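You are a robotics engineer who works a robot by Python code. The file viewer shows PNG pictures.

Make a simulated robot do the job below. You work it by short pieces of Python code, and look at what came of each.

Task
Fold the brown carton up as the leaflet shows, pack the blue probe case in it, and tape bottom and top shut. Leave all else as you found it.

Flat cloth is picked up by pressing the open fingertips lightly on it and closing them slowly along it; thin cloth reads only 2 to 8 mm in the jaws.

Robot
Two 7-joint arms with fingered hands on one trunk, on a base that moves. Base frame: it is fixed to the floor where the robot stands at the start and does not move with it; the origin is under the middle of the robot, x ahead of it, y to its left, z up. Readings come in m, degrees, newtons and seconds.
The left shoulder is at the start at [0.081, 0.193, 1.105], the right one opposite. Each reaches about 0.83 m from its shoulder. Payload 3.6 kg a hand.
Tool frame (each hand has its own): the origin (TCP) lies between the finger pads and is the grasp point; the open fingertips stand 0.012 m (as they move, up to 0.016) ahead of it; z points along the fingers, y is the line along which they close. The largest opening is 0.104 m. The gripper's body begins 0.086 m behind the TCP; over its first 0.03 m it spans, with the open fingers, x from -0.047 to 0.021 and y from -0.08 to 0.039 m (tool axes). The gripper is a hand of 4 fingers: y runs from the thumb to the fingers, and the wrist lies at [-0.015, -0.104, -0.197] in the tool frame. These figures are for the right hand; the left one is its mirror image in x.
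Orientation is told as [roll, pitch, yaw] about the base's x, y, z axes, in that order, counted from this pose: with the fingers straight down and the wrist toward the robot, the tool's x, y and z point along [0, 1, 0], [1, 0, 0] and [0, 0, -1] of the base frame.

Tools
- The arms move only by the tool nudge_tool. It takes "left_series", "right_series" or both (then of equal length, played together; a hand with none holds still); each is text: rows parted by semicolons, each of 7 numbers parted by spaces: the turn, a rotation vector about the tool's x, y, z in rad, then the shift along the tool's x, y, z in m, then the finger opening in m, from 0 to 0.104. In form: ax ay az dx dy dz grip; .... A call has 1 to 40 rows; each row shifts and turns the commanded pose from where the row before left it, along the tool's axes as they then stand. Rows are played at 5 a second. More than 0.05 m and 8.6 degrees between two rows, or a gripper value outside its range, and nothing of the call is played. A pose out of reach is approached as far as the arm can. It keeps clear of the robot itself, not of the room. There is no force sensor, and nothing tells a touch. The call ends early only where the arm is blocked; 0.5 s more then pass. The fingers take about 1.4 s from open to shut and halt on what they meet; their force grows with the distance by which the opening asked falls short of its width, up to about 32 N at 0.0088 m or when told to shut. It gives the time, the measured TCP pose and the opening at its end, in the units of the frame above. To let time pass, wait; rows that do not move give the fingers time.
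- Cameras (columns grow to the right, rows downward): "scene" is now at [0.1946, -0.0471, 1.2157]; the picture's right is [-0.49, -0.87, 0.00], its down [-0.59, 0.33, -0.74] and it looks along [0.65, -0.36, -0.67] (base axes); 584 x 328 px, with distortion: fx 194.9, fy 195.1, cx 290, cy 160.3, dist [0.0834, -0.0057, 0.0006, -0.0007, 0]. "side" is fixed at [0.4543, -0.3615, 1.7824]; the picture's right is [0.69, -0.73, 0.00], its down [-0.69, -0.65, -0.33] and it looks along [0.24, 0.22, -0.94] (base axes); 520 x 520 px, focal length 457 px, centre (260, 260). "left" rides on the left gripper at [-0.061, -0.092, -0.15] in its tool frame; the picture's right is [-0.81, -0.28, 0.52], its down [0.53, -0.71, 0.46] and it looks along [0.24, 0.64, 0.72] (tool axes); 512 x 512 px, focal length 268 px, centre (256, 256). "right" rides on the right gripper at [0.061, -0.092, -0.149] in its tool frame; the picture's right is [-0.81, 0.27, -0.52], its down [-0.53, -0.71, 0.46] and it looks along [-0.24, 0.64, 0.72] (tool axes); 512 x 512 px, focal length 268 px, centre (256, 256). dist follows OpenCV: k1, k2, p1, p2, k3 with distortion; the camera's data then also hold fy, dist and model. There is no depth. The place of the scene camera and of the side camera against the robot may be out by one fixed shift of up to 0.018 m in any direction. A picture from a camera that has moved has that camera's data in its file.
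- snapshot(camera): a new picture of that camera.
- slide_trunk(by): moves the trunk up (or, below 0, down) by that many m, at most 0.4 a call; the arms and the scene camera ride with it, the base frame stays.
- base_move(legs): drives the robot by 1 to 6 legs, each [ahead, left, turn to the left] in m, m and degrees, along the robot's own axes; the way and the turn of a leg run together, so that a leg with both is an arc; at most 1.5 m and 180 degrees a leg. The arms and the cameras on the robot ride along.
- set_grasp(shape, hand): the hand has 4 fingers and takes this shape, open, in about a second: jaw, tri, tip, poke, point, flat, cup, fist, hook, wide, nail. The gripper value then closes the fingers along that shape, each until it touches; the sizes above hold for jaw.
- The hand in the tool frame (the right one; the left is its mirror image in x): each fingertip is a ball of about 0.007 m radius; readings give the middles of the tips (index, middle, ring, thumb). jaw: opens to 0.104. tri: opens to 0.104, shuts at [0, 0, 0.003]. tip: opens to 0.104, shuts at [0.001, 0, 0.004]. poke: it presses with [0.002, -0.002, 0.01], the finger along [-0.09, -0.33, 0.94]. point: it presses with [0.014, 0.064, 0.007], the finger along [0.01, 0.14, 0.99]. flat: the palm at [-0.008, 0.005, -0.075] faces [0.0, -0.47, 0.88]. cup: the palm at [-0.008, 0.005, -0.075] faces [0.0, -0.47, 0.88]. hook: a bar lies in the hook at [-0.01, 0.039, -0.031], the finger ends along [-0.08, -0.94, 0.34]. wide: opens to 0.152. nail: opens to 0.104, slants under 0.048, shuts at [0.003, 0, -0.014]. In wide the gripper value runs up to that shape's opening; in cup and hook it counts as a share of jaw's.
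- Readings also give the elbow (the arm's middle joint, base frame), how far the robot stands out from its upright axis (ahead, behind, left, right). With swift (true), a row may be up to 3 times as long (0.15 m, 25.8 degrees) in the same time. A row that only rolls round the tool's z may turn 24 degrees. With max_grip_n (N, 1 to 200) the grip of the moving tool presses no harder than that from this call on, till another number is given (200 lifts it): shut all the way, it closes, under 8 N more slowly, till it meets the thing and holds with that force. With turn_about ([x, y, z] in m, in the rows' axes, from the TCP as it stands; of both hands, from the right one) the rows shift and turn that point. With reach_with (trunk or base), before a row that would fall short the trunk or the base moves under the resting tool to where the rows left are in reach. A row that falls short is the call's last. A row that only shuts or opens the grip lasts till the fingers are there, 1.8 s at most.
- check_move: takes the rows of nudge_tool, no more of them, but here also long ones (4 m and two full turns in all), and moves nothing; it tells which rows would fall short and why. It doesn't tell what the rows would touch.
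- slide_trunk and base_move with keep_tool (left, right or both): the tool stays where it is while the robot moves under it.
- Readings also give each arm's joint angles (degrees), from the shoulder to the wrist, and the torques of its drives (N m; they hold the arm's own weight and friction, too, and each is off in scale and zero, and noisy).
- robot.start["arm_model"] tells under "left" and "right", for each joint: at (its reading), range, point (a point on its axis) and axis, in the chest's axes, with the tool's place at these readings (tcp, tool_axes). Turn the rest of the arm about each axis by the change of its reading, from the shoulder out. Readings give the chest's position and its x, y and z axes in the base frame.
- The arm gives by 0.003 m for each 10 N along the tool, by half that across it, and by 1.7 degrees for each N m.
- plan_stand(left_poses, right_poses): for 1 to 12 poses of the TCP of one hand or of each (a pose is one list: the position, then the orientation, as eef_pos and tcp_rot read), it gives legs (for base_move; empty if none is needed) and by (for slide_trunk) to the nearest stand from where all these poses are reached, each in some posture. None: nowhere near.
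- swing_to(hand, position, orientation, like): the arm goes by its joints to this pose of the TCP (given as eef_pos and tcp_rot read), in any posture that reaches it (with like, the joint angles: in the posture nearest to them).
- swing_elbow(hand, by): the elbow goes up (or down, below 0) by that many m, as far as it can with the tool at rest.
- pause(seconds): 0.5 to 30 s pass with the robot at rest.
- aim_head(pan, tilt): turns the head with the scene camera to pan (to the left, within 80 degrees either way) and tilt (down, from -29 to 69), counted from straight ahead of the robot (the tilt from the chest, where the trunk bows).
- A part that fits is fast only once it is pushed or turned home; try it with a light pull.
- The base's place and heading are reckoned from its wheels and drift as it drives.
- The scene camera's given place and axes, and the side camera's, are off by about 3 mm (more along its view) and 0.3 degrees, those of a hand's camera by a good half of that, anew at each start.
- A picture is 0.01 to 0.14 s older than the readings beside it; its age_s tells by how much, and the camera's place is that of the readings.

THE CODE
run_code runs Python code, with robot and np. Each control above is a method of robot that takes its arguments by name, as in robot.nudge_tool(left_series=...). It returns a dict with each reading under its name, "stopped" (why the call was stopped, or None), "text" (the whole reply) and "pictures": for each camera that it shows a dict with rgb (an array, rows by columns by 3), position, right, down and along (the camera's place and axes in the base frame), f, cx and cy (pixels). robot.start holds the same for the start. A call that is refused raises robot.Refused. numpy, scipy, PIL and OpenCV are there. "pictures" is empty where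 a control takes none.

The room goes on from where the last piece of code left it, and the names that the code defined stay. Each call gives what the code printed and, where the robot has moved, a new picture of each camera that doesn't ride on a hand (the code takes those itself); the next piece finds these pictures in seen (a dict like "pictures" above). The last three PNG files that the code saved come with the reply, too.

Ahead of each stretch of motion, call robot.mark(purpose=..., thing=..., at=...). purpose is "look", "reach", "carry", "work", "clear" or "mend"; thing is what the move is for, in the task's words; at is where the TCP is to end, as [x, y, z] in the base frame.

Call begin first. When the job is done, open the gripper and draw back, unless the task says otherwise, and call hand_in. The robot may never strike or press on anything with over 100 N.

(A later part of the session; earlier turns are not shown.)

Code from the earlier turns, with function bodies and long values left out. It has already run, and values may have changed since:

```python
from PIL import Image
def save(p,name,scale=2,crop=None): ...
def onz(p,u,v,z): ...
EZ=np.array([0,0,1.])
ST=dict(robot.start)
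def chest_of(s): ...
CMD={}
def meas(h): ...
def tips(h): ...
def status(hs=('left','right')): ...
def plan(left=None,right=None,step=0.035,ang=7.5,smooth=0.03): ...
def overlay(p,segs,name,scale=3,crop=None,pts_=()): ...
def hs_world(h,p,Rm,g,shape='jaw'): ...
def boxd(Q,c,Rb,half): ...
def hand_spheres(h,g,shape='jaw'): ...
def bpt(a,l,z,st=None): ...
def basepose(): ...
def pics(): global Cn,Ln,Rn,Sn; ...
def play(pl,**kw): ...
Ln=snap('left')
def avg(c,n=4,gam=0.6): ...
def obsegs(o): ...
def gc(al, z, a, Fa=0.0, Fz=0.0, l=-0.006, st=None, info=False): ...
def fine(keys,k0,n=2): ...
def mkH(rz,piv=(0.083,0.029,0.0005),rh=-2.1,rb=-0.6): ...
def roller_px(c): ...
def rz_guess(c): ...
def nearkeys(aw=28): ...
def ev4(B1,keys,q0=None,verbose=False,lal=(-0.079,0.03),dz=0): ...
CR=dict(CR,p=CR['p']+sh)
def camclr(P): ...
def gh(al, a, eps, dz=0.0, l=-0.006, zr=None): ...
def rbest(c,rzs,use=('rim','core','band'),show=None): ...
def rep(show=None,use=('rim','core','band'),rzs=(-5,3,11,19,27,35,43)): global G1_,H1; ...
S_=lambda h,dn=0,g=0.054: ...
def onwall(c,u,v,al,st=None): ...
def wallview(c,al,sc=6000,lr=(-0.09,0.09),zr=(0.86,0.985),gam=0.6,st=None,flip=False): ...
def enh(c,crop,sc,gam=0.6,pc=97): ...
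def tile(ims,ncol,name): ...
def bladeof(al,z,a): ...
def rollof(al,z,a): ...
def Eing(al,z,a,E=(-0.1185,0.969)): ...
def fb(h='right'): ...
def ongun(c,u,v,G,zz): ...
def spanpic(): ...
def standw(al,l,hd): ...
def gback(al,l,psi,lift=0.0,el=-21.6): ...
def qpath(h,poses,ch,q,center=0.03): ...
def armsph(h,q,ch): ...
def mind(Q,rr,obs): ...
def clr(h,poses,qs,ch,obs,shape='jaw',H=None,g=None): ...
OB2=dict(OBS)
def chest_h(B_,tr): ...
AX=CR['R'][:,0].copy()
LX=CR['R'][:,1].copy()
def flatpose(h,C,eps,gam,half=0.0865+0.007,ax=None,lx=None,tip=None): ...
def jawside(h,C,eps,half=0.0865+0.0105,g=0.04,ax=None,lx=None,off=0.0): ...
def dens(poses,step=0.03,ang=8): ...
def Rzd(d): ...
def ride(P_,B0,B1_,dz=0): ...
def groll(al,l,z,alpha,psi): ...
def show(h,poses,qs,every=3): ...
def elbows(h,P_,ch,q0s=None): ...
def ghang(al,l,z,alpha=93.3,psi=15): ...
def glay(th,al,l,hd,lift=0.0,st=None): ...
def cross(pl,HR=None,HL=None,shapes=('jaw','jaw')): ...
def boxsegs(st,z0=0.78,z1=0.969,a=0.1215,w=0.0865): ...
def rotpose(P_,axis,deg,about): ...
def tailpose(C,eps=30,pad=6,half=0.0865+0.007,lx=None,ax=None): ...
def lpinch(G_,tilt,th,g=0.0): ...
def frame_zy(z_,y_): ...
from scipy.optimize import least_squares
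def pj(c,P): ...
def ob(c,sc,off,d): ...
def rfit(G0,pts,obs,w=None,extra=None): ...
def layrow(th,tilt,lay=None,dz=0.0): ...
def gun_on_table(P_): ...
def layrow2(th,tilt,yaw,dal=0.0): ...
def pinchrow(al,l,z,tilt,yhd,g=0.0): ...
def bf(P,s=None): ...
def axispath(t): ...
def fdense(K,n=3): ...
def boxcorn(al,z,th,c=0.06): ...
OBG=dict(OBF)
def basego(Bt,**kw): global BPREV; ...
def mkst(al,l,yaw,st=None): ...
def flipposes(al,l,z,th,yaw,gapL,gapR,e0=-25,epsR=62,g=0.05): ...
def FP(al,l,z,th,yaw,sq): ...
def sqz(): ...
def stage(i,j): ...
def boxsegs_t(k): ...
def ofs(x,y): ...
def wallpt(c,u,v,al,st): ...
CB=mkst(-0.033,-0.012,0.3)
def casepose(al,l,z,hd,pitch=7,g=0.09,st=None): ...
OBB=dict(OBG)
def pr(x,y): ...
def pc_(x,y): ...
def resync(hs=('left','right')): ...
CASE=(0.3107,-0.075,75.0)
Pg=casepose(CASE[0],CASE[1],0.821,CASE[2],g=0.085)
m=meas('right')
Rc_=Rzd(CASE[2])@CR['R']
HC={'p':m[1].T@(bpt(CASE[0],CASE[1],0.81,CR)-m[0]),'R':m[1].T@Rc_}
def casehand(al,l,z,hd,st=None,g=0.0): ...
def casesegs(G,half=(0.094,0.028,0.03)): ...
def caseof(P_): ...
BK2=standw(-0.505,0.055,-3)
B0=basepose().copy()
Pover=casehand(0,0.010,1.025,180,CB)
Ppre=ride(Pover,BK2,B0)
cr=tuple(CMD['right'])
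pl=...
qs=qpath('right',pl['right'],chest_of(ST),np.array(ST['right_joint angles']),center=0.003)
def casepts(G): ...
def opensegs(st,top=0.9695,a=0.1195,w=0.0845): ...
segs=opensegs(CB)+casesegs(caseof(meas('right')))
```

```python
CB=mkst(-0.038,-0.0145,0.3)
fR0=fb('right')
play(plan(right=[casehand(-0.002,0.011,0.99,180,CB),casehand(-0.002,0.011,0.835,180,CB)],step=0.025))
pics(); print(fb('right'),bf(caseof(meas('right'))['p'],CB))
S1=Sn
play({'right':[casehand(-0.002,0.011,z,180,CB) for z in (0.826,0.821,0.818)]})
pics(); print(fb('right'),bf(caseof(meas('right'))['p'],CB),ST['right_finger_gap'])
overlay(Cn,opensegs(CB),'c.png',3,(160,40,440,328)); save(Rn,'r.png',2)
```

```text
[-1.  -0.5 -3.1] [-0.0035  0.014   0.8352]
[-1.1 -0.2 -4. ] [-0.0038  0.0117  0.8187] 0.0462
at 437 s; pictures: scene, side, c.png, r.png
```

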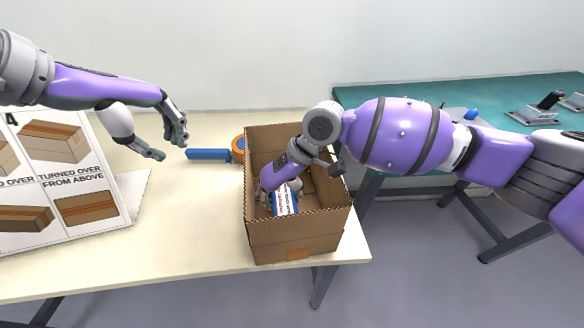

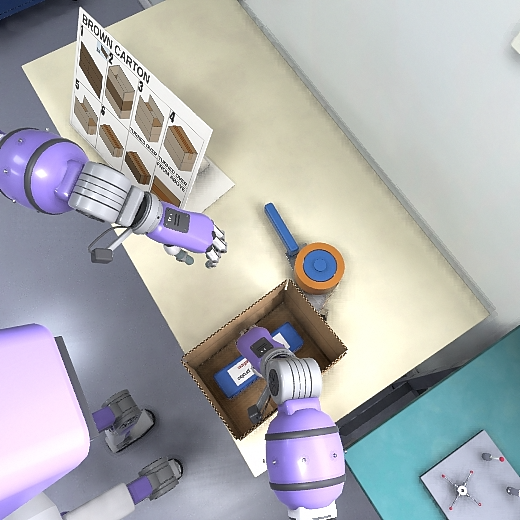

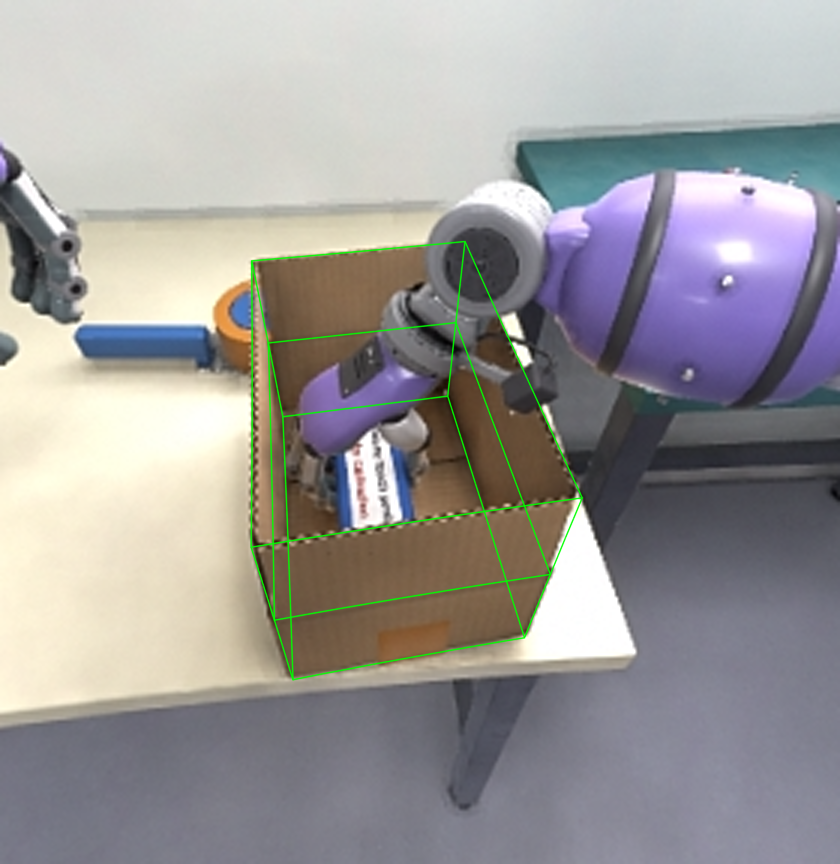

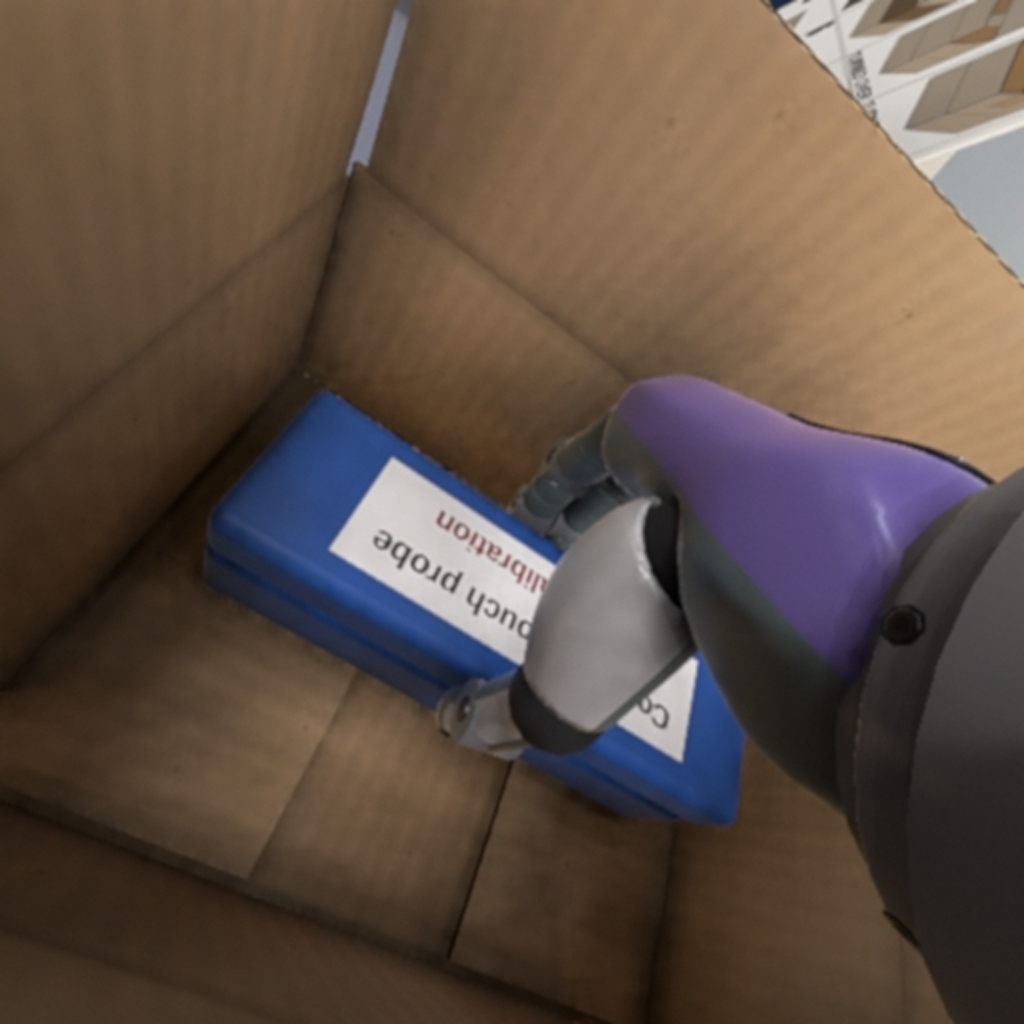

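```python
for z in (0.8145,0.8115):
    play({'right':[casehand(-0.002,0.011,z,180,CB)]}); f_=fb('right'); print(z,f_,bf(caseof(meas('right'))['p'],CB))
    if f_[2]>-0.5: break
```

```text
0.8145 [-2.2 -1.1  4.1] [-0.003   0.0124  0.8172]
at 438 s; pictures: scene, side
```

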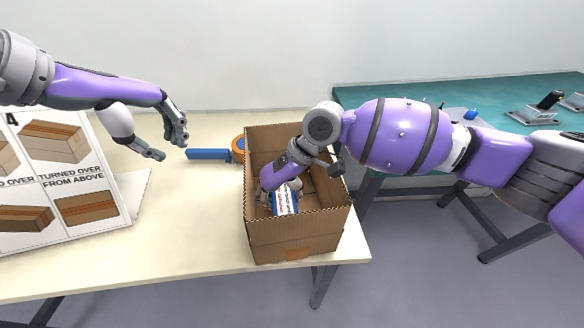

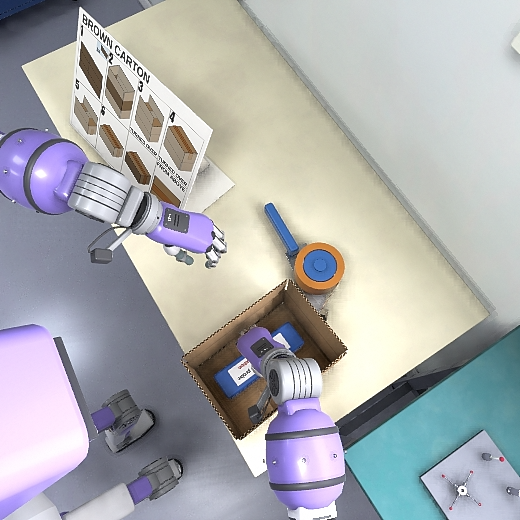

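```python
ZS,ZL,FLN=0.881,0.885,0.0845
def pushpose(h,kind,sgn,th,Rm,r,along,g=0.0,gap=0.0,st=None):
    """hand pose whose fingers just touch the outside of a flap. kind 's': hinge at al=sgn*0.1195 ; 'l': hinge at l=sgn*0.0845"""
    st=CB if st is None else st
    ax,lx=st['R'][:,0],st['R'][:,1]
    out,hd,hz,side=(sgn*ax,0.1195,ZS,lx) if kind=='s' else (sgn*lx,0.0845,ZL,ax)
    H0=np.r_[st['p'][:2],hz]+out*hd+side*along; a=np.radians(th)
    u=np.cos(a)*EZ-np.sin(a)*out; n=np.cos(a)*out+np.sin(a)*EZ
    c_,r_=hand_spheres(h,g,'jaw'); Q=c_@Rm.T
    tipm=Q[[0,5,10,15]]; w=np.exp(-(tipm@n-(tipm@n).min())/0.004); anchor=(w@tipm)/w.sum()
    def dist(d):
        p_=H0+u*r+n*d-anchor+side*(anchor@side)
        X=Q+p_-H0; x,y=X@u,X@n
        return (np.hypot(x-np.clip(x,0,FLN),y)*np.where((y<0)&(x<FLN),-1,1)-r_-0.002).min(),p_
    d=0.06
    while d>-0.01 and dist(d)[0]>gap: d-=0.0005
    return (dist(d)[1],Rm,g)
RRs=frame_zy((0,0,-1),(0,1,0)); RLs=frame_zy((0,0,-1),(0.17,-0.985,0))
THS=[0,6,13,21,29,37,45,53,61,69,77,85,92,98,103,107,110]
rr_=lambda th: 0.070-0.006*th/110
SR=[pushpose('right','s',-1,t,RRs,rr_(t),0.004) for t in THS]; SL=[pushpose('left','s',1,t,RLs,rr_(t),-0.002) for t in THS]
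for t,a,b in list(zip(THS,SL,SR))[::2]: print(t,bf(a[0],CB),bf(b[0],CB))
print('hands',cross({'left':SL,'right':SR}))
def flapobs(st,sgn,th=0,kind='l'):
    ax,lx=st['R'][:,0],st['R'][:,1]
    out,hd,hz,side,hw=(sgn*ax,0.1195,ZS,lx,0.081) if kind=='s' else (sgn*lx,0.0845,ZL,ax,0.1165)
    a=np.radians(th); u=np.cos(a)*EZ-np.sin(a)*out; n=np.cos(a)*out+np.sin(a)*EZ
    return (np.r_[st['p'][:2],hz]+out*hd+u*FLN/2,np.column_stack([u,side,np.cross(u,side)]),np.array([FLN/2,hw,0.002]))
OBL={'L':flapobs(CB,1),'R':flapobs(CB,-1),'leaflet':OB2['leaflet'],'teal':OB2['teal']}
ch0=chest_of(ST); cr=tuple(CMD['right']); cl=tuple(CMD['left'])
preR=pushpose('right','s',-1,0,RRs,0.070,0.004,gap=0.012); preL=pushpose('left','s',1,0,RLs,0.070,-0.002,gap=0.012)
outR=[(cr[0]+0.003*EZ,cr[1],0.068),(cr[0]+0.05*EZ,cr[1],0.068),(cr[0]+0.15*EZ-0.02*AX,cr[1],0.04),(preR[0]+0.045*EZ+0.02*AX,RRs,0.0),(preR[0]+0.03*EZ,RRs,0.0),preR]
outL=[(preL[0]+0.05*EZ+0.03*LX+0.01*AX,RLs,0.0),preL]
pl=plan(left=outL,right=outR[1:]); print(len(pl['left']),cross(pl))
OBA=dict(OBL); OBA['N']=flapobs(CB,-1,0,'s'); OBA['F']=flapobs(CB,1,0,'s')
for h,S_2 in (('left',SL),('right',SR)):
    qs=qpath(h,pl[h],ch0,np.array(ST[h+'_joint angles']),center=0.003); print(h,'approach',min(q[2] for q in qs),clr(h,pl[h],qs,ch0,OBA))
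    qs=qpath(h,S_2,ch0,qs[-1][0],center=0.003); show(h,S_2,qs,8); print(clr(h,S_2,qs,ch0,OBL))
```

```text
0 [ 0.133  -0.002   0.9547] [-0.1578  0.004   0.9511]
13 [ 0.1171 -0.002   0.9545] [-0.1403  0.004   0.9506]
29 [ 0.0985 -0.002   0.9494] [-0.1219  0.004   0.9456]
45 [ 0.0818 -0.002   0.9395] [-0.1049  0.004   0.9362]
61 [ 0.0684 -0.002   0.9262] [-0.0884  0.004   0.9236]
77 [ 0.0573 -0.002   0.9096] [-0.0706  0.004   0.908 ]
92 [ 0.0477 -0.002   0.8914] [-0.0581  0.004   0.8916]
103 [ 0.0407 -0.002   0.8787] [-0.0543  0.004   0.8804]
110 [ 0.0373 -0.002   0.8708] [-0.0542  0.004   0.8727]
hands (0.02, 16)
12 (0.064, 4)
left approach 22.45717537434784 {('hand', 'L'): (0.028, 6), ('hand', 'R'): (0.048, 11), ('hand', 'F'): (0.012, 11)}
left 0 [ 0.095 -0.016  0.955] e 0.000 m 38 [109  16 -66  65  91 -72 -33] el [-0.12  0.28  1.09] wr [0.09 0.09 1.15]
left 8 [ 0.03  -0.016  0.926] e 0.000 m 46 [103  23 -68  87  85 -68 -19] el [-0.13  0.32  1.06] wr [0.03 0.09 1.12]
left 16 [-0.001 -0.016  0.871] e 0.000 m 49 [ 96  26 -71  94  79 -64 -16] el [-0.15  0.34  1.03] wr [-0.    0.09  1.07]
left 16 [-0.001 -0.016  0.871] e 0.000 m 49 [ 96  26 -71  94  79 -64 -16] el [-0.15  0.34  1.03] wr [-0.    0.09  1.07]
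{('hand', 'L'): (0.006, 16), ('hand', 'R'): (0.037, 6), ('arm', 'L'): (0.016, 16)}
right approach 2.244880931122708 {('hand', 'L'): (0.015, 3), ('hand', 'R'): (0.009, 0), ('hand', 'N'): (0.012, 11), ('arm', 'R'): (0.01, 0)}
right 0 [-0.196 -0.011  0.951] e 0.000 m 4 [101  53 -68 139  94 -66 -10] el [-0.26 -0.39  1.09] wr [-0.18 -0.12  1.15]
right 8 [-0.126 -0.011  0.924] e 0.000 m 20 [ 98  48 -69 124  94 -67 -23] el [-0.24 -0.37  1.07] wr [-0.11 -0.12  1.12]
right 16 [-0.092 -0.011  0.873] e 0.000 m 29 [ 92  45 -70 114  91 -66 -31] el [-0.24 -0.35  1.04] wr [-0.08 -0.12  1.07]
right 16 [-0.092 -0.011  0.873] e 0.000 m 29 [ 92  45 -70 114  91 -66 -31] el [-0.24 -0.35  1.04] wr [-0.08 -0.12  1.07]
{('hand', 'L'): (0.036, 5), ('hand', 'R'): (0.009, 16), ('arm', 'R'): (0.018, 16)}
at 438 s; pictures: none, as the robot has not moved
```

```python
RRs=frame_zy((0,0,-1),(-0.2,0.98,0))
SR=[pushpose('right','s',-1,t,RRs,rr_(t),0.014) for t in THS]; SL=[pushpose('left','s',1,t,RLs,rr_(t),-0.014) for t in THS]
preR=pushpose('right','s',-1,0,RRs,0.070,0.014,gap=0.010); preL=pushpose('left','s',1,0,RLs,0.070,-0.014,gap=0.010)
outR=[(cr[0]+0.003*EZ,cr[1],0.068),(cr[0]+0.05*EZ,cr[1],0.068),(cr[0]+0.16*EZ-0.03*AX,cr[1],0.03),(preR[0]+0.047*EZ+0.025*AX,RRs,0.0),(preR[0]+0.035*EZ,RRs,0.0),preR]
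outL=[(preL[0]+0.05*EZ+0.03*LX+0.01*AX,RLs,0.0),preL]
robot.mark(purpose='clear',thing='blue probe case (packed)',at=[float(x) for x in outR[2][0]])
play({'right':[outR[0]]})
pl=plan(left=outL,right=outR[1:],smooth=0.015); print(len(pl['left']),cross(pl),cross({'left':SL,'right':SR}))
for h,S_2 in (('left',SL),('right',SR)):
    qs=qpath(h,pl[h],ch0,np.array(ST[h+'_joint angles']),center=0.003); c_=clr(h,pl[h],qs,ch0,OBA); print(h,'approach',min(q[2] for q in qs),c_)
    assert min(v[0] for v in c_.values())>0.003
    qs=qpath(h,S_2,ch0,qs[-1][0],center=0.003); print(clr(h,S_2,qs,ch0,OBL))
robot.mark(purpose='reach',thing='short top flaps of the carton',at=[float(x) for x in preR[0]])
play(pl); status(); pics()
segs=opensegs(CB)
overlay(Ln,segs,'l.png',2); overlay(Rn,segs,'r.png',2)
```

```text
10 (0.065, 2) (0.013, 16)
left approach 23.40705849367812 {('hand', 'L'): (0.029, 4), ('hand', 'R'): (0.038, 9), ('hand', 'F'): (0.01, 9)}
{('hand', 'L'): (0.012, 16), ('hand', 'R'): (0.025, 6), ('arm', 'L'): (0.02, 16)}
right approach 8.278881955864506 {('hand', 'L'): (0.014, 0), ('hand', 'R'): (0.02, 0), ('hand', 'N'): (0.01, 9), ('arm', 'R'): (0.025, 0)}
{('hand', 'L'): (0.021, 6), ('hand', 'R'): (0.017, 16), ('arm', 'R'): (0.024, 16)}
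left pos [ 0.674  -0.3354  0.9568] rpy [  0.3   0.  -90. ] err mm [1.  1.  2.1] deg [ 0.  -0.3 -0.3] gap 0.0003
   q [114.9, 13.9, -77.1, 60.1, 100.1, -66.4, -35.2] tau [18.62, -0.07, 5.65, 3.03, 0.48, 0.47, 0.08]
right pos [ 0.3708 -0.2594  0.9498] rpy [-0.2 -0.3 92.2] err mm [-3.4  0.2 -1.3] deg [ 0.3 -0.2  0.2] gap 0.0
   q [103.9, 50.3, -71.3, 136.7, 100.6, -66.6, -21.9] tau [11.75, 1.08, 7.42, 0.06, 0.36, 0.71, 0.05]
t 440.7 base [0.0819, -0.1523, -12.7] chest [0.1394, -0.1677, 1.1519] [0.8445, -0.1908, -0.5004]
at 441 s; pictures: scene, side, l.png, r.png
```

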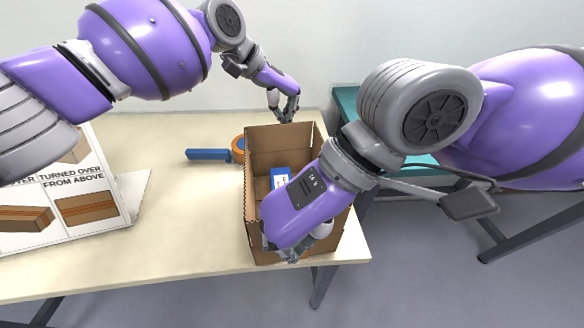

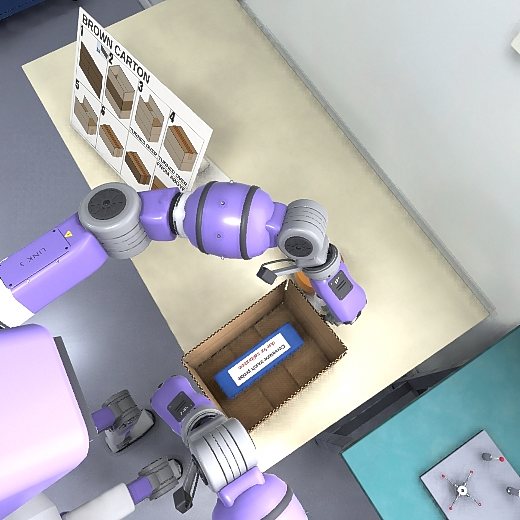

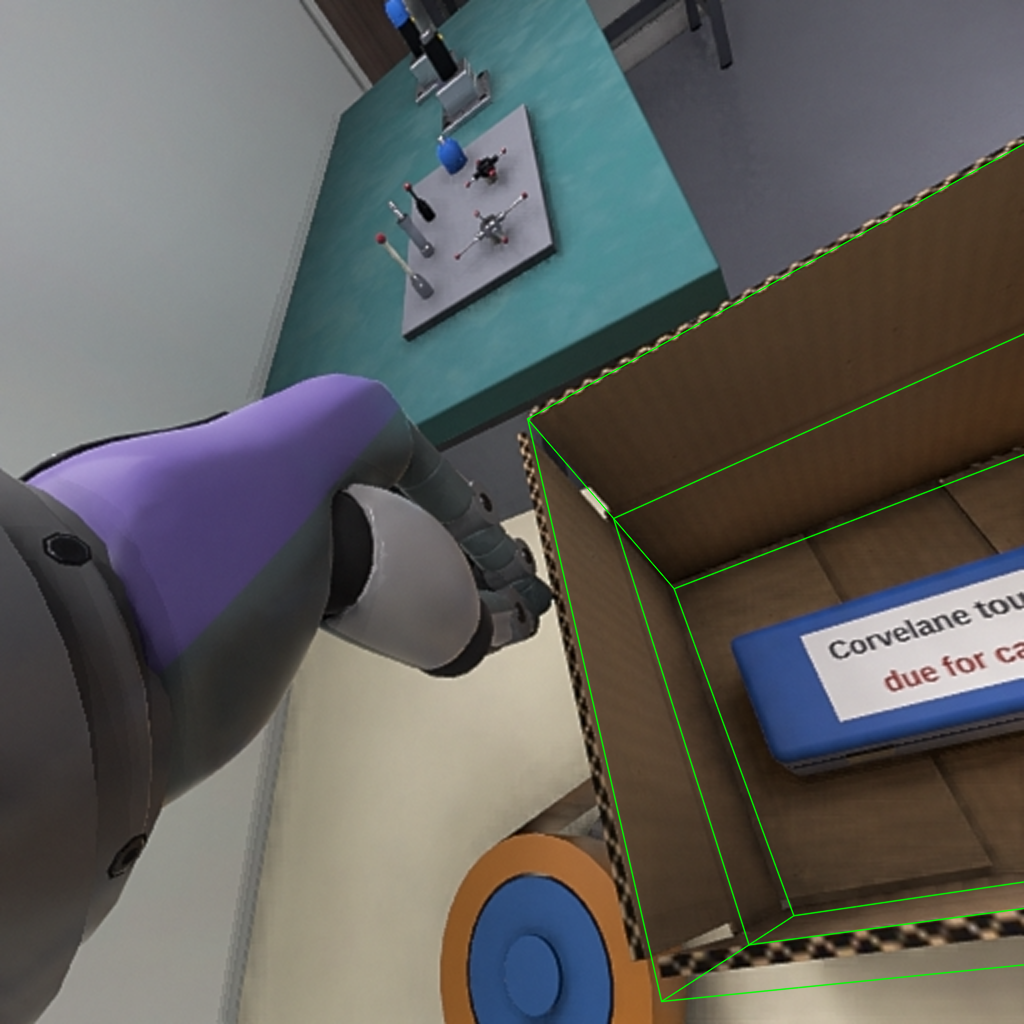

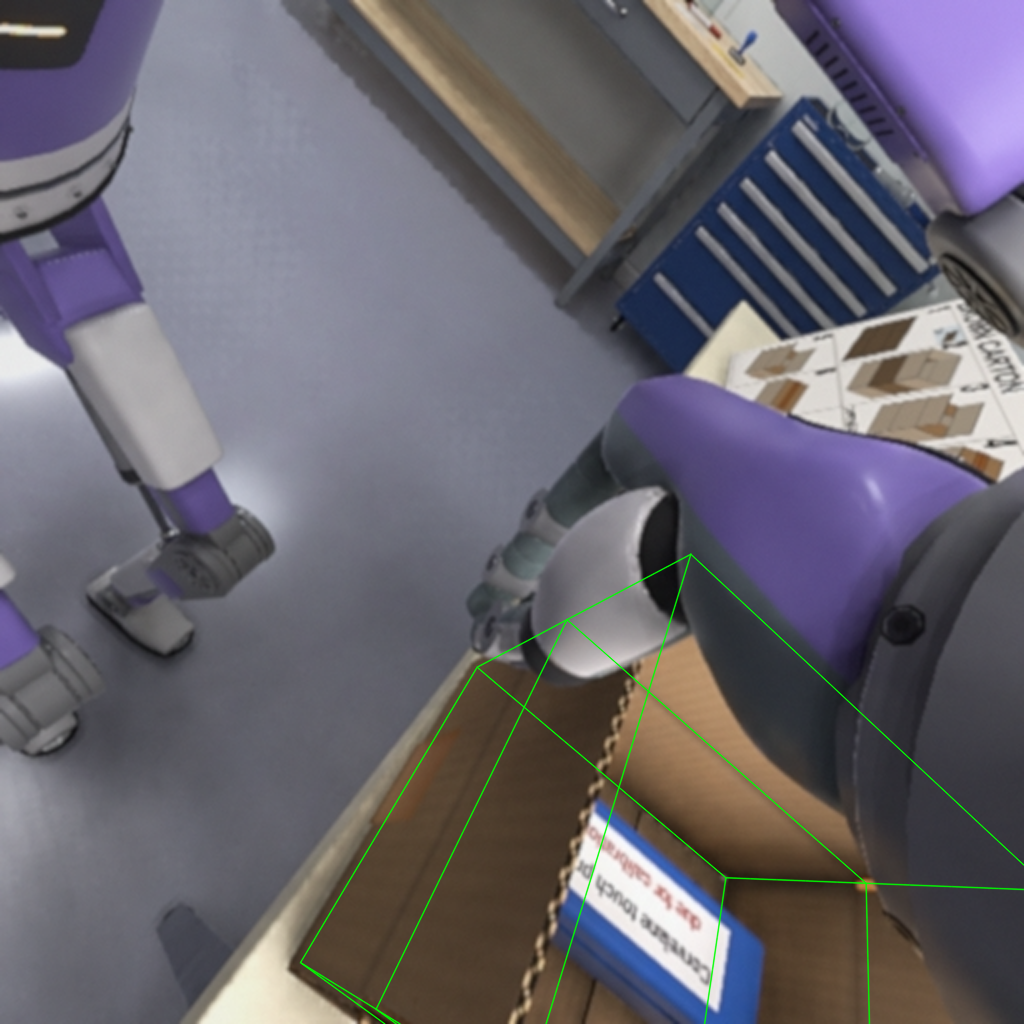

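```python
resync()
fL0,fR0=fb('left'),fb('right')
robot.mark(purpose='work',thing='short top flaps (fold in)',at=[float(x) for x in SR[-1][0]])
play({'left':SL[:10],'right':SR[:10]}); pics()
print(fb('left')-fL0,fb('right')-fR0)
def flapsegs(st,a):
    S=[]
    for sgn,kind,th in [(1,'s',a[0]),(-1,'s',a[1]),(1,'l',a[2]),(-1,'l',a[3])]:
        c_,R_,hf=flapobs(st,sgn,th,kind); P=[c_+R_@(hf*np.array([x,y,0])) for x,y in [(-1,-1),(1,-1),(1,1),(-1,1)]]
        S+=[(P[i],P[(i+1)%4]) for i in range(4)]
    return S
overlay(Ln,flapsegs(CB,(69,69,0,0)),'l.png',2)
```

```text
[ 3.2 -0.1  7.8] [-0.2  0.6 -1. ]
at 443 s; pictures: scene, side, l.png
```

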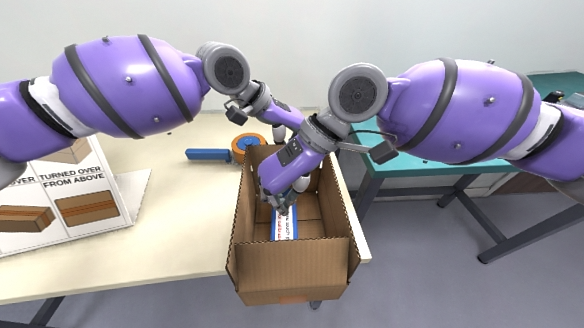

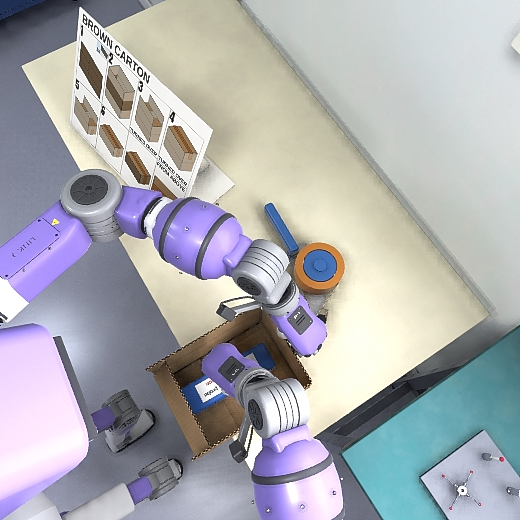

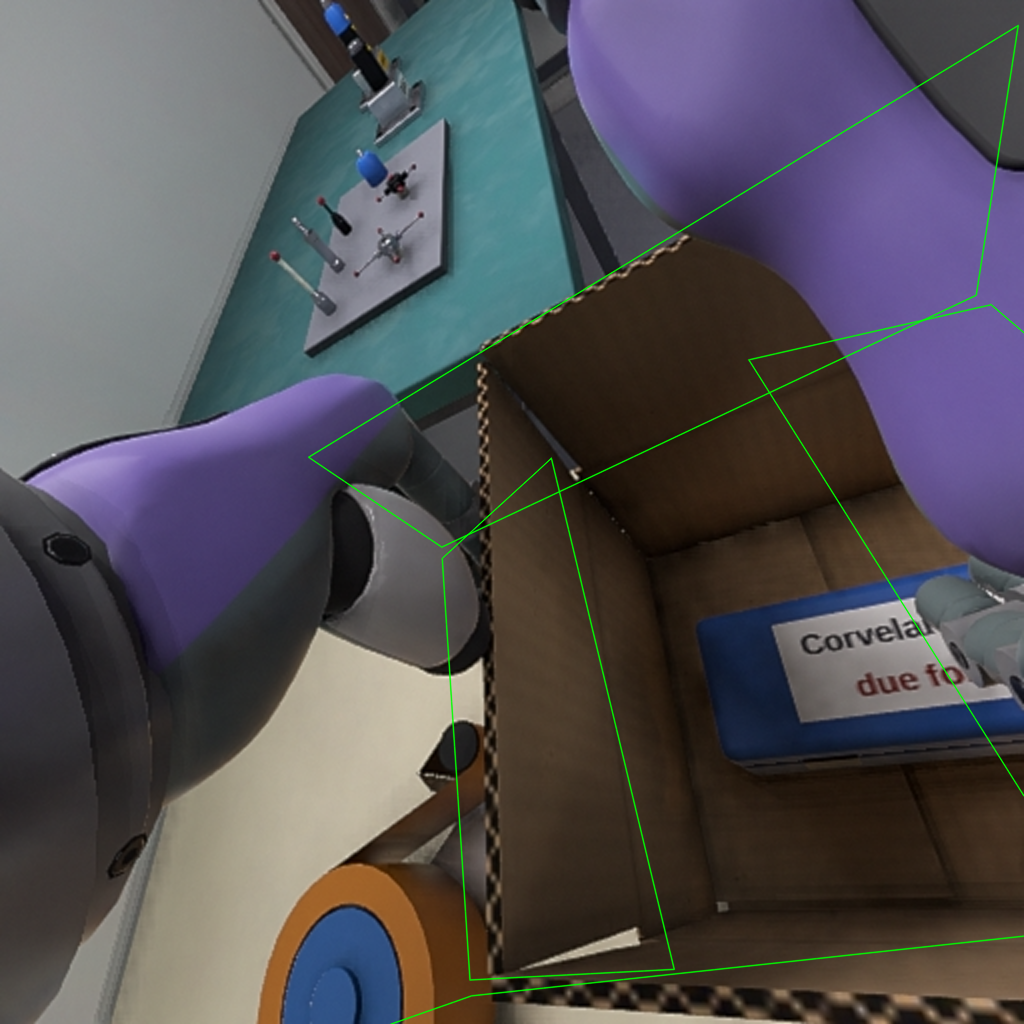

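```python
Image.fromarray(enh(avg('scene',6,1.0),(200,100,400,328),5,0.7)).save('c.png')
Image.fromarray(enh(Sn,(130,280,350,480),5,0.8)).save('s.png')
save(Rn,'r.png',2)
status(); print(bf(tips('left')),bf(tips('right')))
```

```text
left pos [ 0.5943 -0.3249  0.9208] rpy [ -0.3   0.2 -89.4] err mm [ 0.7 -1.4  2.6] deg [0.2 0.3 0.3] gap 0.0003
   q [110.9, 24.0, -81.4, 87.3, 91.8, -58.9, -16.7] tau [12.71, -1.25, 3.1, 3.11, 0.63, -0.53, 0.05]
right pos [ 0.4611 -0.2723  0.917 ] rpy [ 0.1  0.2 91.8] err mm [1.2 1.2 0.7] deg [-0.2  0.1 -0.2] gap 0.0
   q [102.1, 43.4, -73.5, 116.0, 101.5, -68.9, -36.9] tau [14.63, 1.68, 8.98, 1.08, 0.39, 0.67, 0.14]
t 443.2 base [0.0819, -0.1523, -12.7] chest [0.1395, -0.1677, 1.1522] [0.8446, -0.1909, -0.5002]
[[ 0.0194 -0.0339  0.9164]
 [ 0.036  -0.0305  0.9178]
 [ 0.0529 -0.0287  0.9199]
 [ 0.0258 -0.0294  0.9201]] [[-0.1222  0.0023  0.9131]
 [-0.103   0.0039  0.9154]
 [-0.0883  0.0088  0.9175]
 [-0.1143  0.0008  0.9168]]
at 443 s; pictures: c.png, s.png, r.png
```

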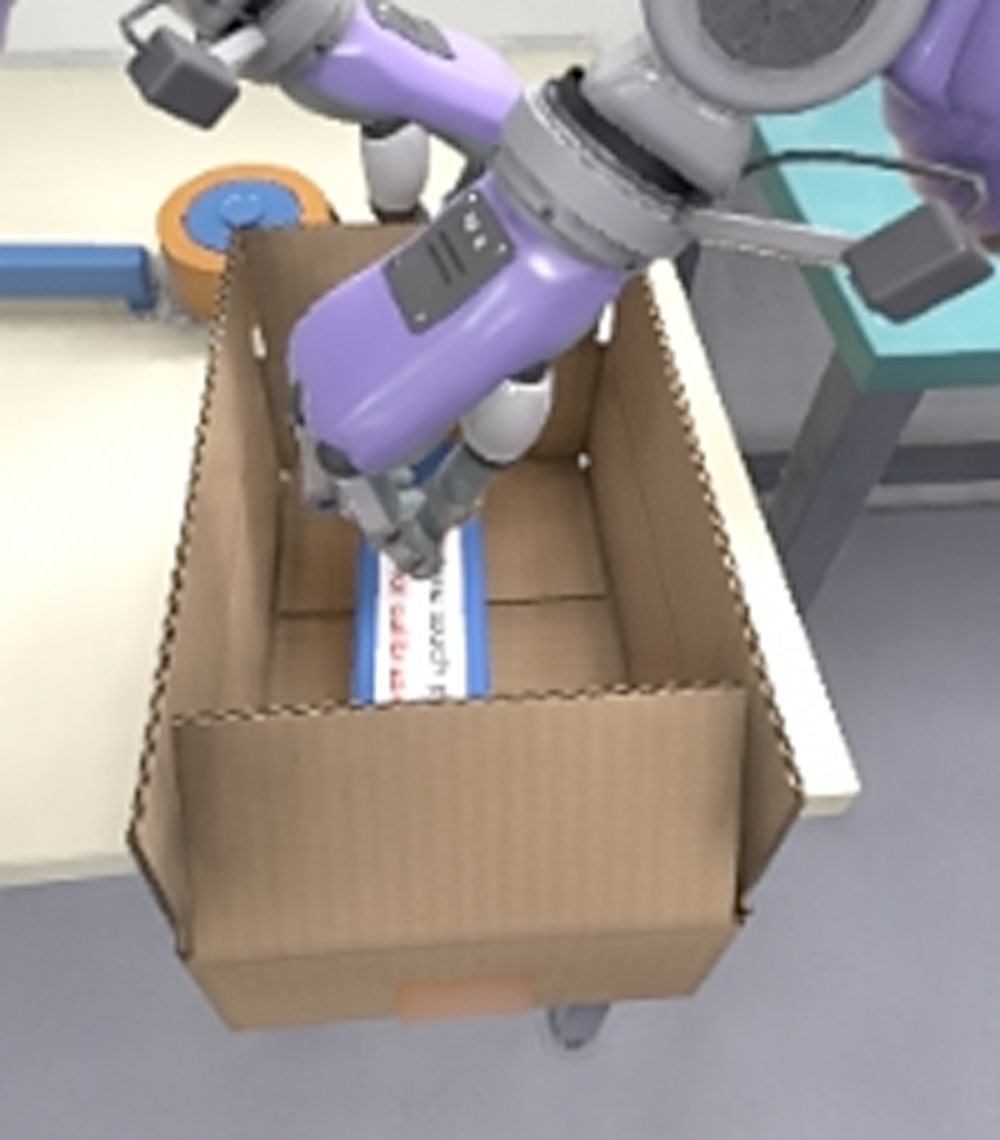

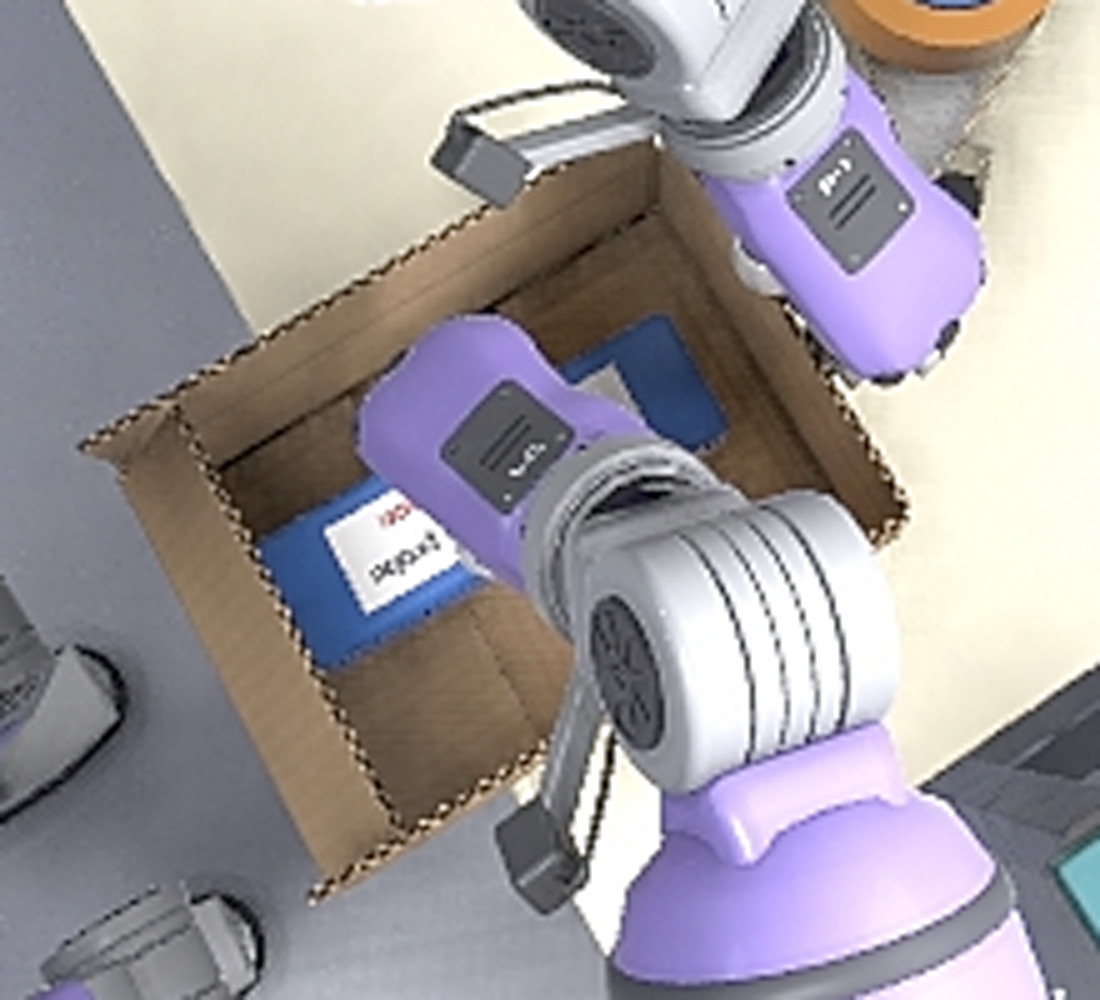

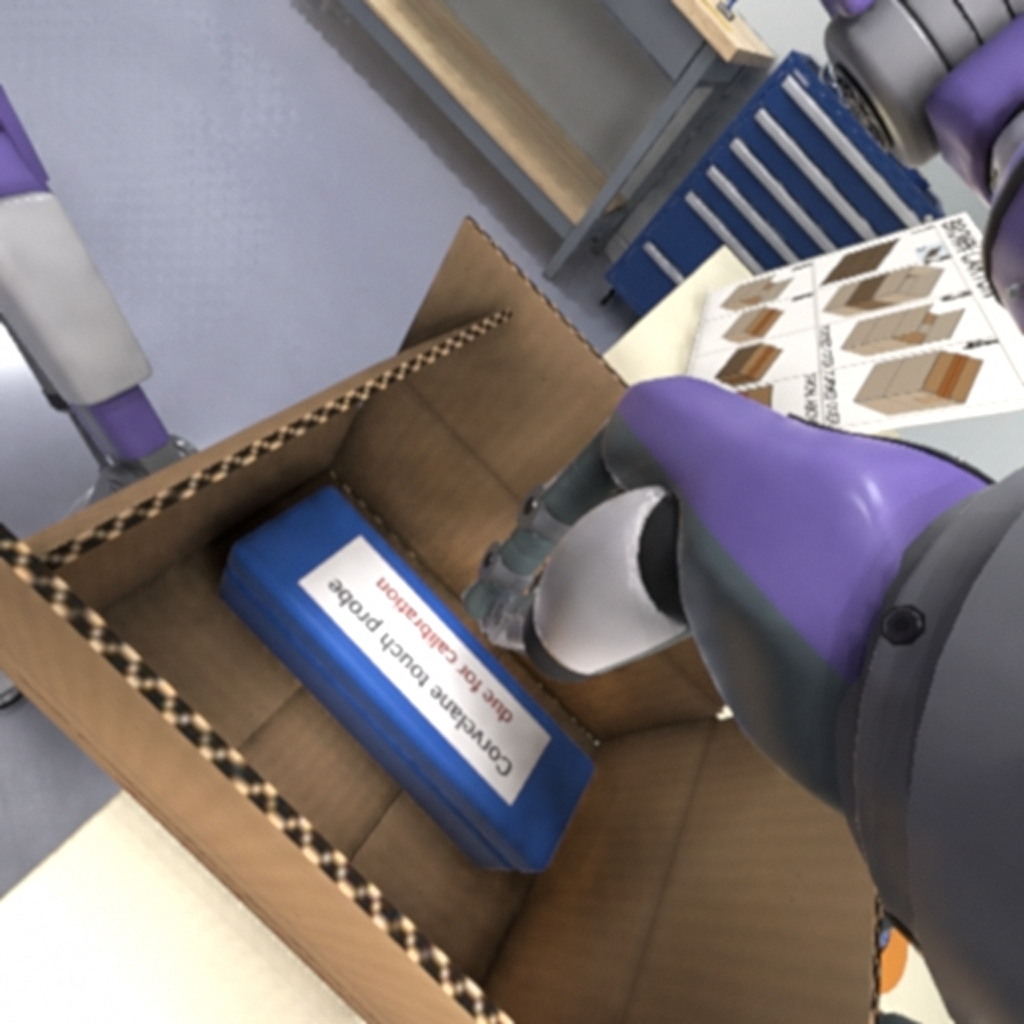

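```python
BQ={}
for nm_,sa,sl in (('nl',-1,1),('nr',-1,-1),('fl',1,1),('fr',1,-1)):
    BQ['t'+nm_]=np.array([sa*0.1165,sl*0.0845,0.9695-0.78]); BQ['h'+nm_]=np.array([sa*0.1195,sl*0.0855,0.884-0.78]); BQ['b'+nm_]=np.array([sa*0.1205,sl*0.0855,0.002])
obs=ob(Cn,5,(200,100),{'bnl':(228,1030),'bnr':(693,995),'tnl':(130,835),'tnr':(803,797),'hnl':(183,955),'hnr':(745,915),'tfl':(235,235)})+\
    ob(Sn,5,(130,280),{'tnl':(78,445),'tnr':(310,900),'tfr':(908,510),'tfl':(655,135)})+ob(Rn,2,(0,0),{'tnl':(468,217),'hfl':(722,713)})+ob(Ln,2,(0,0),{'tfr':(481,347),'tfl':(495,985),'hfr':(575,475),'hfl':(640,935)})
GB=rfit({'p':bpt(-0.12,-0.01,0.78,CR),'R':CR['R']},BQ,obs)
Rb=CR['R'].T@GB['R']; print(bf(GB['p']),'yaw',np.degrees(np.arctan2(Rb[1,0],Rb[0,0])),'pitch(far up +)',np.degrees(np.arcsin(Rb[2,0])),'roll',np.degrees(np.arcsin(Rb[2,1])))
print('far flap tip',bf(onz(Ln,243,180,0.9655)),bf(onz(Ln,247,487,0.9655)))
print('case',[bf(onz(Rn,u/2,v/2,0.848)) for u,v in [(232,545),(328,487),(597,768),(545,872)]])
```

```text
res [2.1, 0.3, 0.7, 2.3, 0.2, 1.2, 0.8, 2.4, 1.1, -0.7, 0.6, 1.6, 1.5, -0.6, 3.8, 3.6, 3.4, 4.5, 4.4, 6.3, 4.1, -1.5, 5.7, 3.1, -0.2, 4.7, 1.9, -0.1, -3.1, 6.5, 3.5, -1.7, 0.7, 2.1]
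[-0.1091 -0.0091  0.7771] yaw -6.841498835503021 pitch(far up +) -0.5438511527814303 roll -0.5848987545788412
far flap tip [-0.001  -0.099   0.9655] [0.0165 0.0595 0.9655]
case [array([-0.2062, -0.0115,  0.848 ]), array([-0.199,  0.038,  0.848]), array([-0.0171,  0.0162,  0.848 ]), array([-0.024 , -0.0345,  0.848 ])]
at 443 s; pictures: none, as the robot has not moved
```

```python
CX=mkst(-0.111,-0.009,-6.8)
cl=tuple(CMD['left']); cr=tuple(CMD['right']); ch0=chest_of(ST)
RRp=frame_zy((0.17,0,-1),(-0.1,1,0))
ring=np.array([-0.027,0.008,0.0])
def ringat(al,l,z,Rm=RRp): return (bpt(al,l,z,CR)-Rm@ring,Rm,0.0)
Lpark=(bpt(0.128,0.105,0.95,CR),frame_zy((0.1,-0.1,-1),(0.25,-0.97,0)),0.0)
pl1=plan(left=[(cl[0]+0.035*AX+0.005*EZ,cl[1],0.0),(bpt(0.10,0.02,0.945,CR),cl[1],0.0),Lpark],right=[(cr[0]+0.002*AX,cr[1],0.0),ringat(-0.018,-0.022,0.895)],step=0.025)
pl2=plan(left=None,right=None) if False else None
pull=[ringat(a,-0.022+0.006*(a+0.018)/0.092,0.895) for a in np.linspace(-0.018,0.074,9)[1:]]
print(cross(pl1),cross({'left':[Lpark]*len(pull),'right':pull}))
OX={'L':flapobs(CX,1),'R':flapobs(CX,-1),'F':flapobs(CX,1,0,'s'),'gun':OBG['gun'],'leaflet':OB2['leaflet']}
for h in ('left','right'):
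    qs=qpath(h,pl1[h],ch0,np.array(ST[h+'_joint angles']),center=0.003); print(h,min(q[2] for q in qs),max(q[1] for q in qs),clr(h,pl1[h][1:],qs[1:],ch0,OX))
print(mind(*hs_world('left',*Lpark),{'F':flapobs(mkst(-0.035,-0.01,-3),1,-10,'s'),'L':flapobs(mkst(-0.035,-0.01,-3),1)}))
assert cross(pl1)[0]>0.01
robot.mark(purpose='mend',thing='carton (slide it back onto the table)',at=[float(x) for x in pull[-1][0]])
play(pl1); print(fb('left')-fL0,fb('right')-fR0)
play({'right':pull}); print(fb('right')-fR0); pics()
Image.fromarray(enh(Cn,(200,80,400,300),5,0.7)).save('c.png')
```

```text
(0.061, 0) (0.076, 7)
left 44.03268123104115 5.504234783070727e-16 {('hand', 'L'): (0.053, 0), ('hand', 'F'): (0.035, 0)}
right 28.698480366275547 6.816935211282237e-16 {('hand', 'L'): (0.031, 0), ('hand', 'R'): (0.017, 6), ('hand', 'F'): (0.016, 6), ('arm', 'R'): (0.036, 6), ('arm', 'F'): (0.051, 6)}
{'F': 0.021, 'L': 0.034}
[ 0.5 -0.3  0.5] [ 0.2  1.3 -1.3]
[-1.6  1.4 -1.3]
at 447 s; pictures: scene, side, c.png
```

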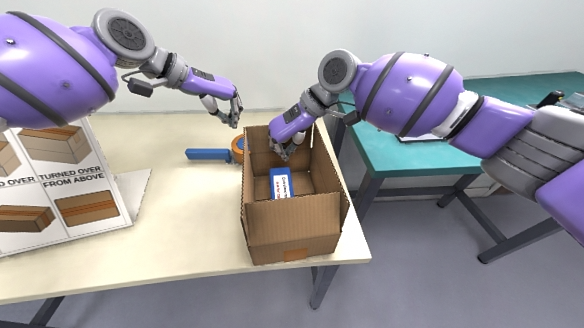

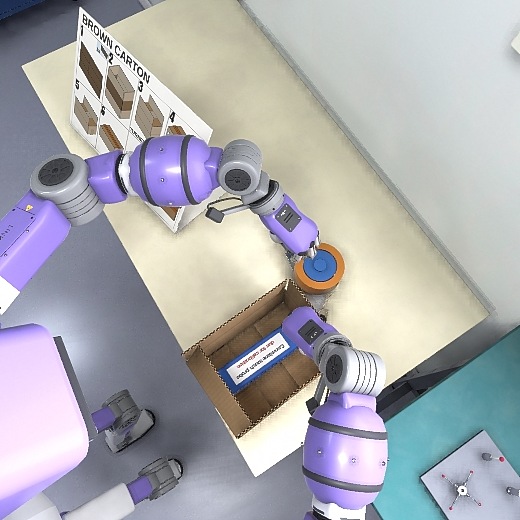

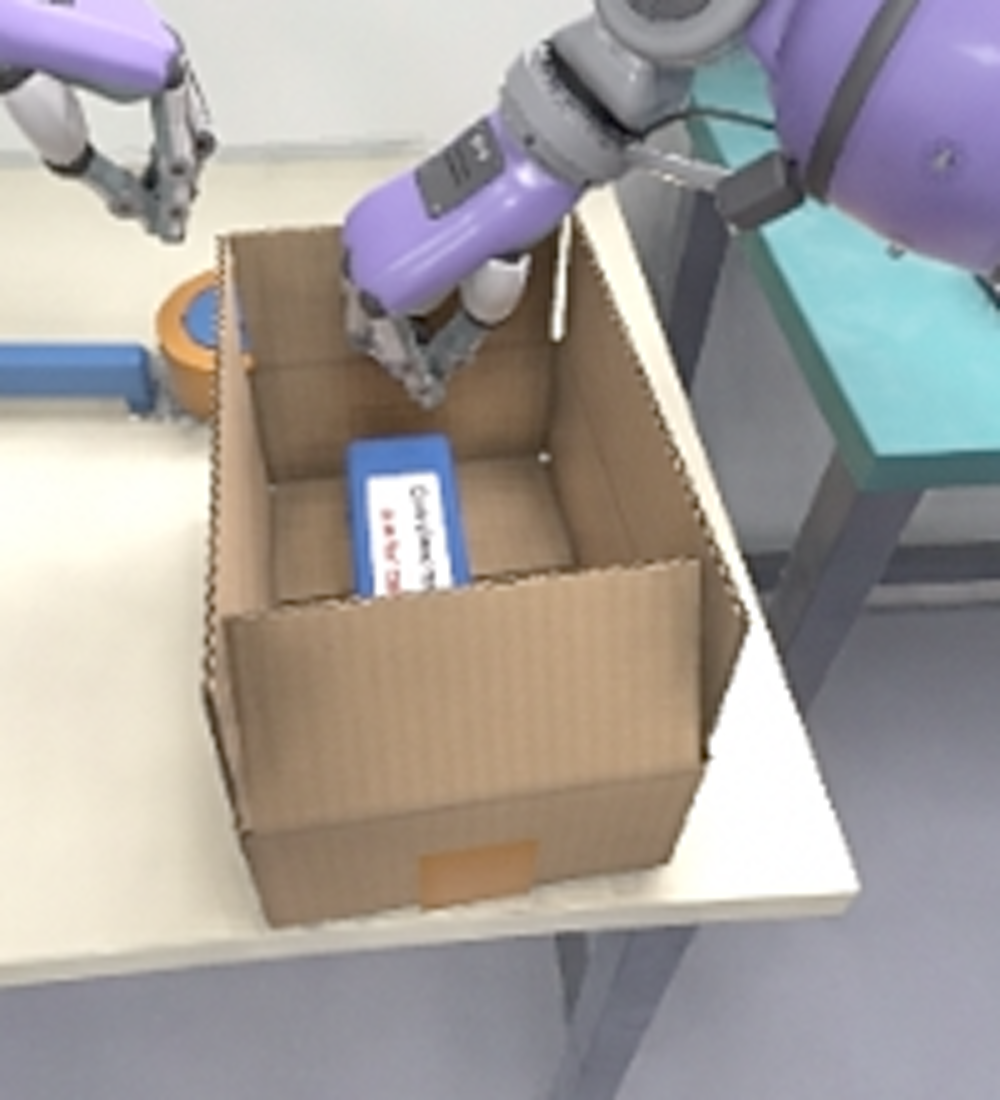

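```python
obs=ob(Cn,5,(200,80),{'bnl':(272,927),'bnr':(670,863),'tnl':(204,683),'tnr':(748,627),'hnl':(240,832),'hnr':(710,757),'tfl':(219,238),'tfr':(575,210)})
def bfit(obs,st0):
    def mk(x): return mkst(x[0],x[1],x[2])
    def rs(x):
        st=mk(x); r_=[]
        for c,k,u,v in obs: r_+=list(pj(c,np.r_[st['p'][:2],0.78]+st['R']@BQ[k])[0]-[u,v])
        return np.array(r_)
    so=least_squares(rs,[-0.035,-0.01,0.0],loss='soft_l1',x_scale=[0.003,0.003,1]); print(np.round(so.x,4),np.round(so.fun,1).tolist()); return mk(so.x)
CBs=bfit(obs,CB)
print('near flap tip',[bf(onz(Cn,200+x/5,80+y/5,0.9605),CBs) for x,y in [(228,618),(698,562)]])
segs=opensegs(CBs)+flapsegs(CBs,(0,20,0,0))[4:8]
overlay(Ln,segs,'l.png',2); overlay(Rn,segs,'r.png',2)
```

```text
[-0.0357 -0.0116 -0.7896] [0.5, 0.4, -0.8, 0.7, -0.2, 2.3, 0.5, -0.8, 0.1, -1.3, -0.6, 0.0, 0.2, -0.4, 0.1, -0.5]
near flap tip [array([-0.0861,  0.0787,  0.9605]), array([-0.0868, -0.08  ,  0.9605])]
at 447 s; pictures: l.png, r.png
```

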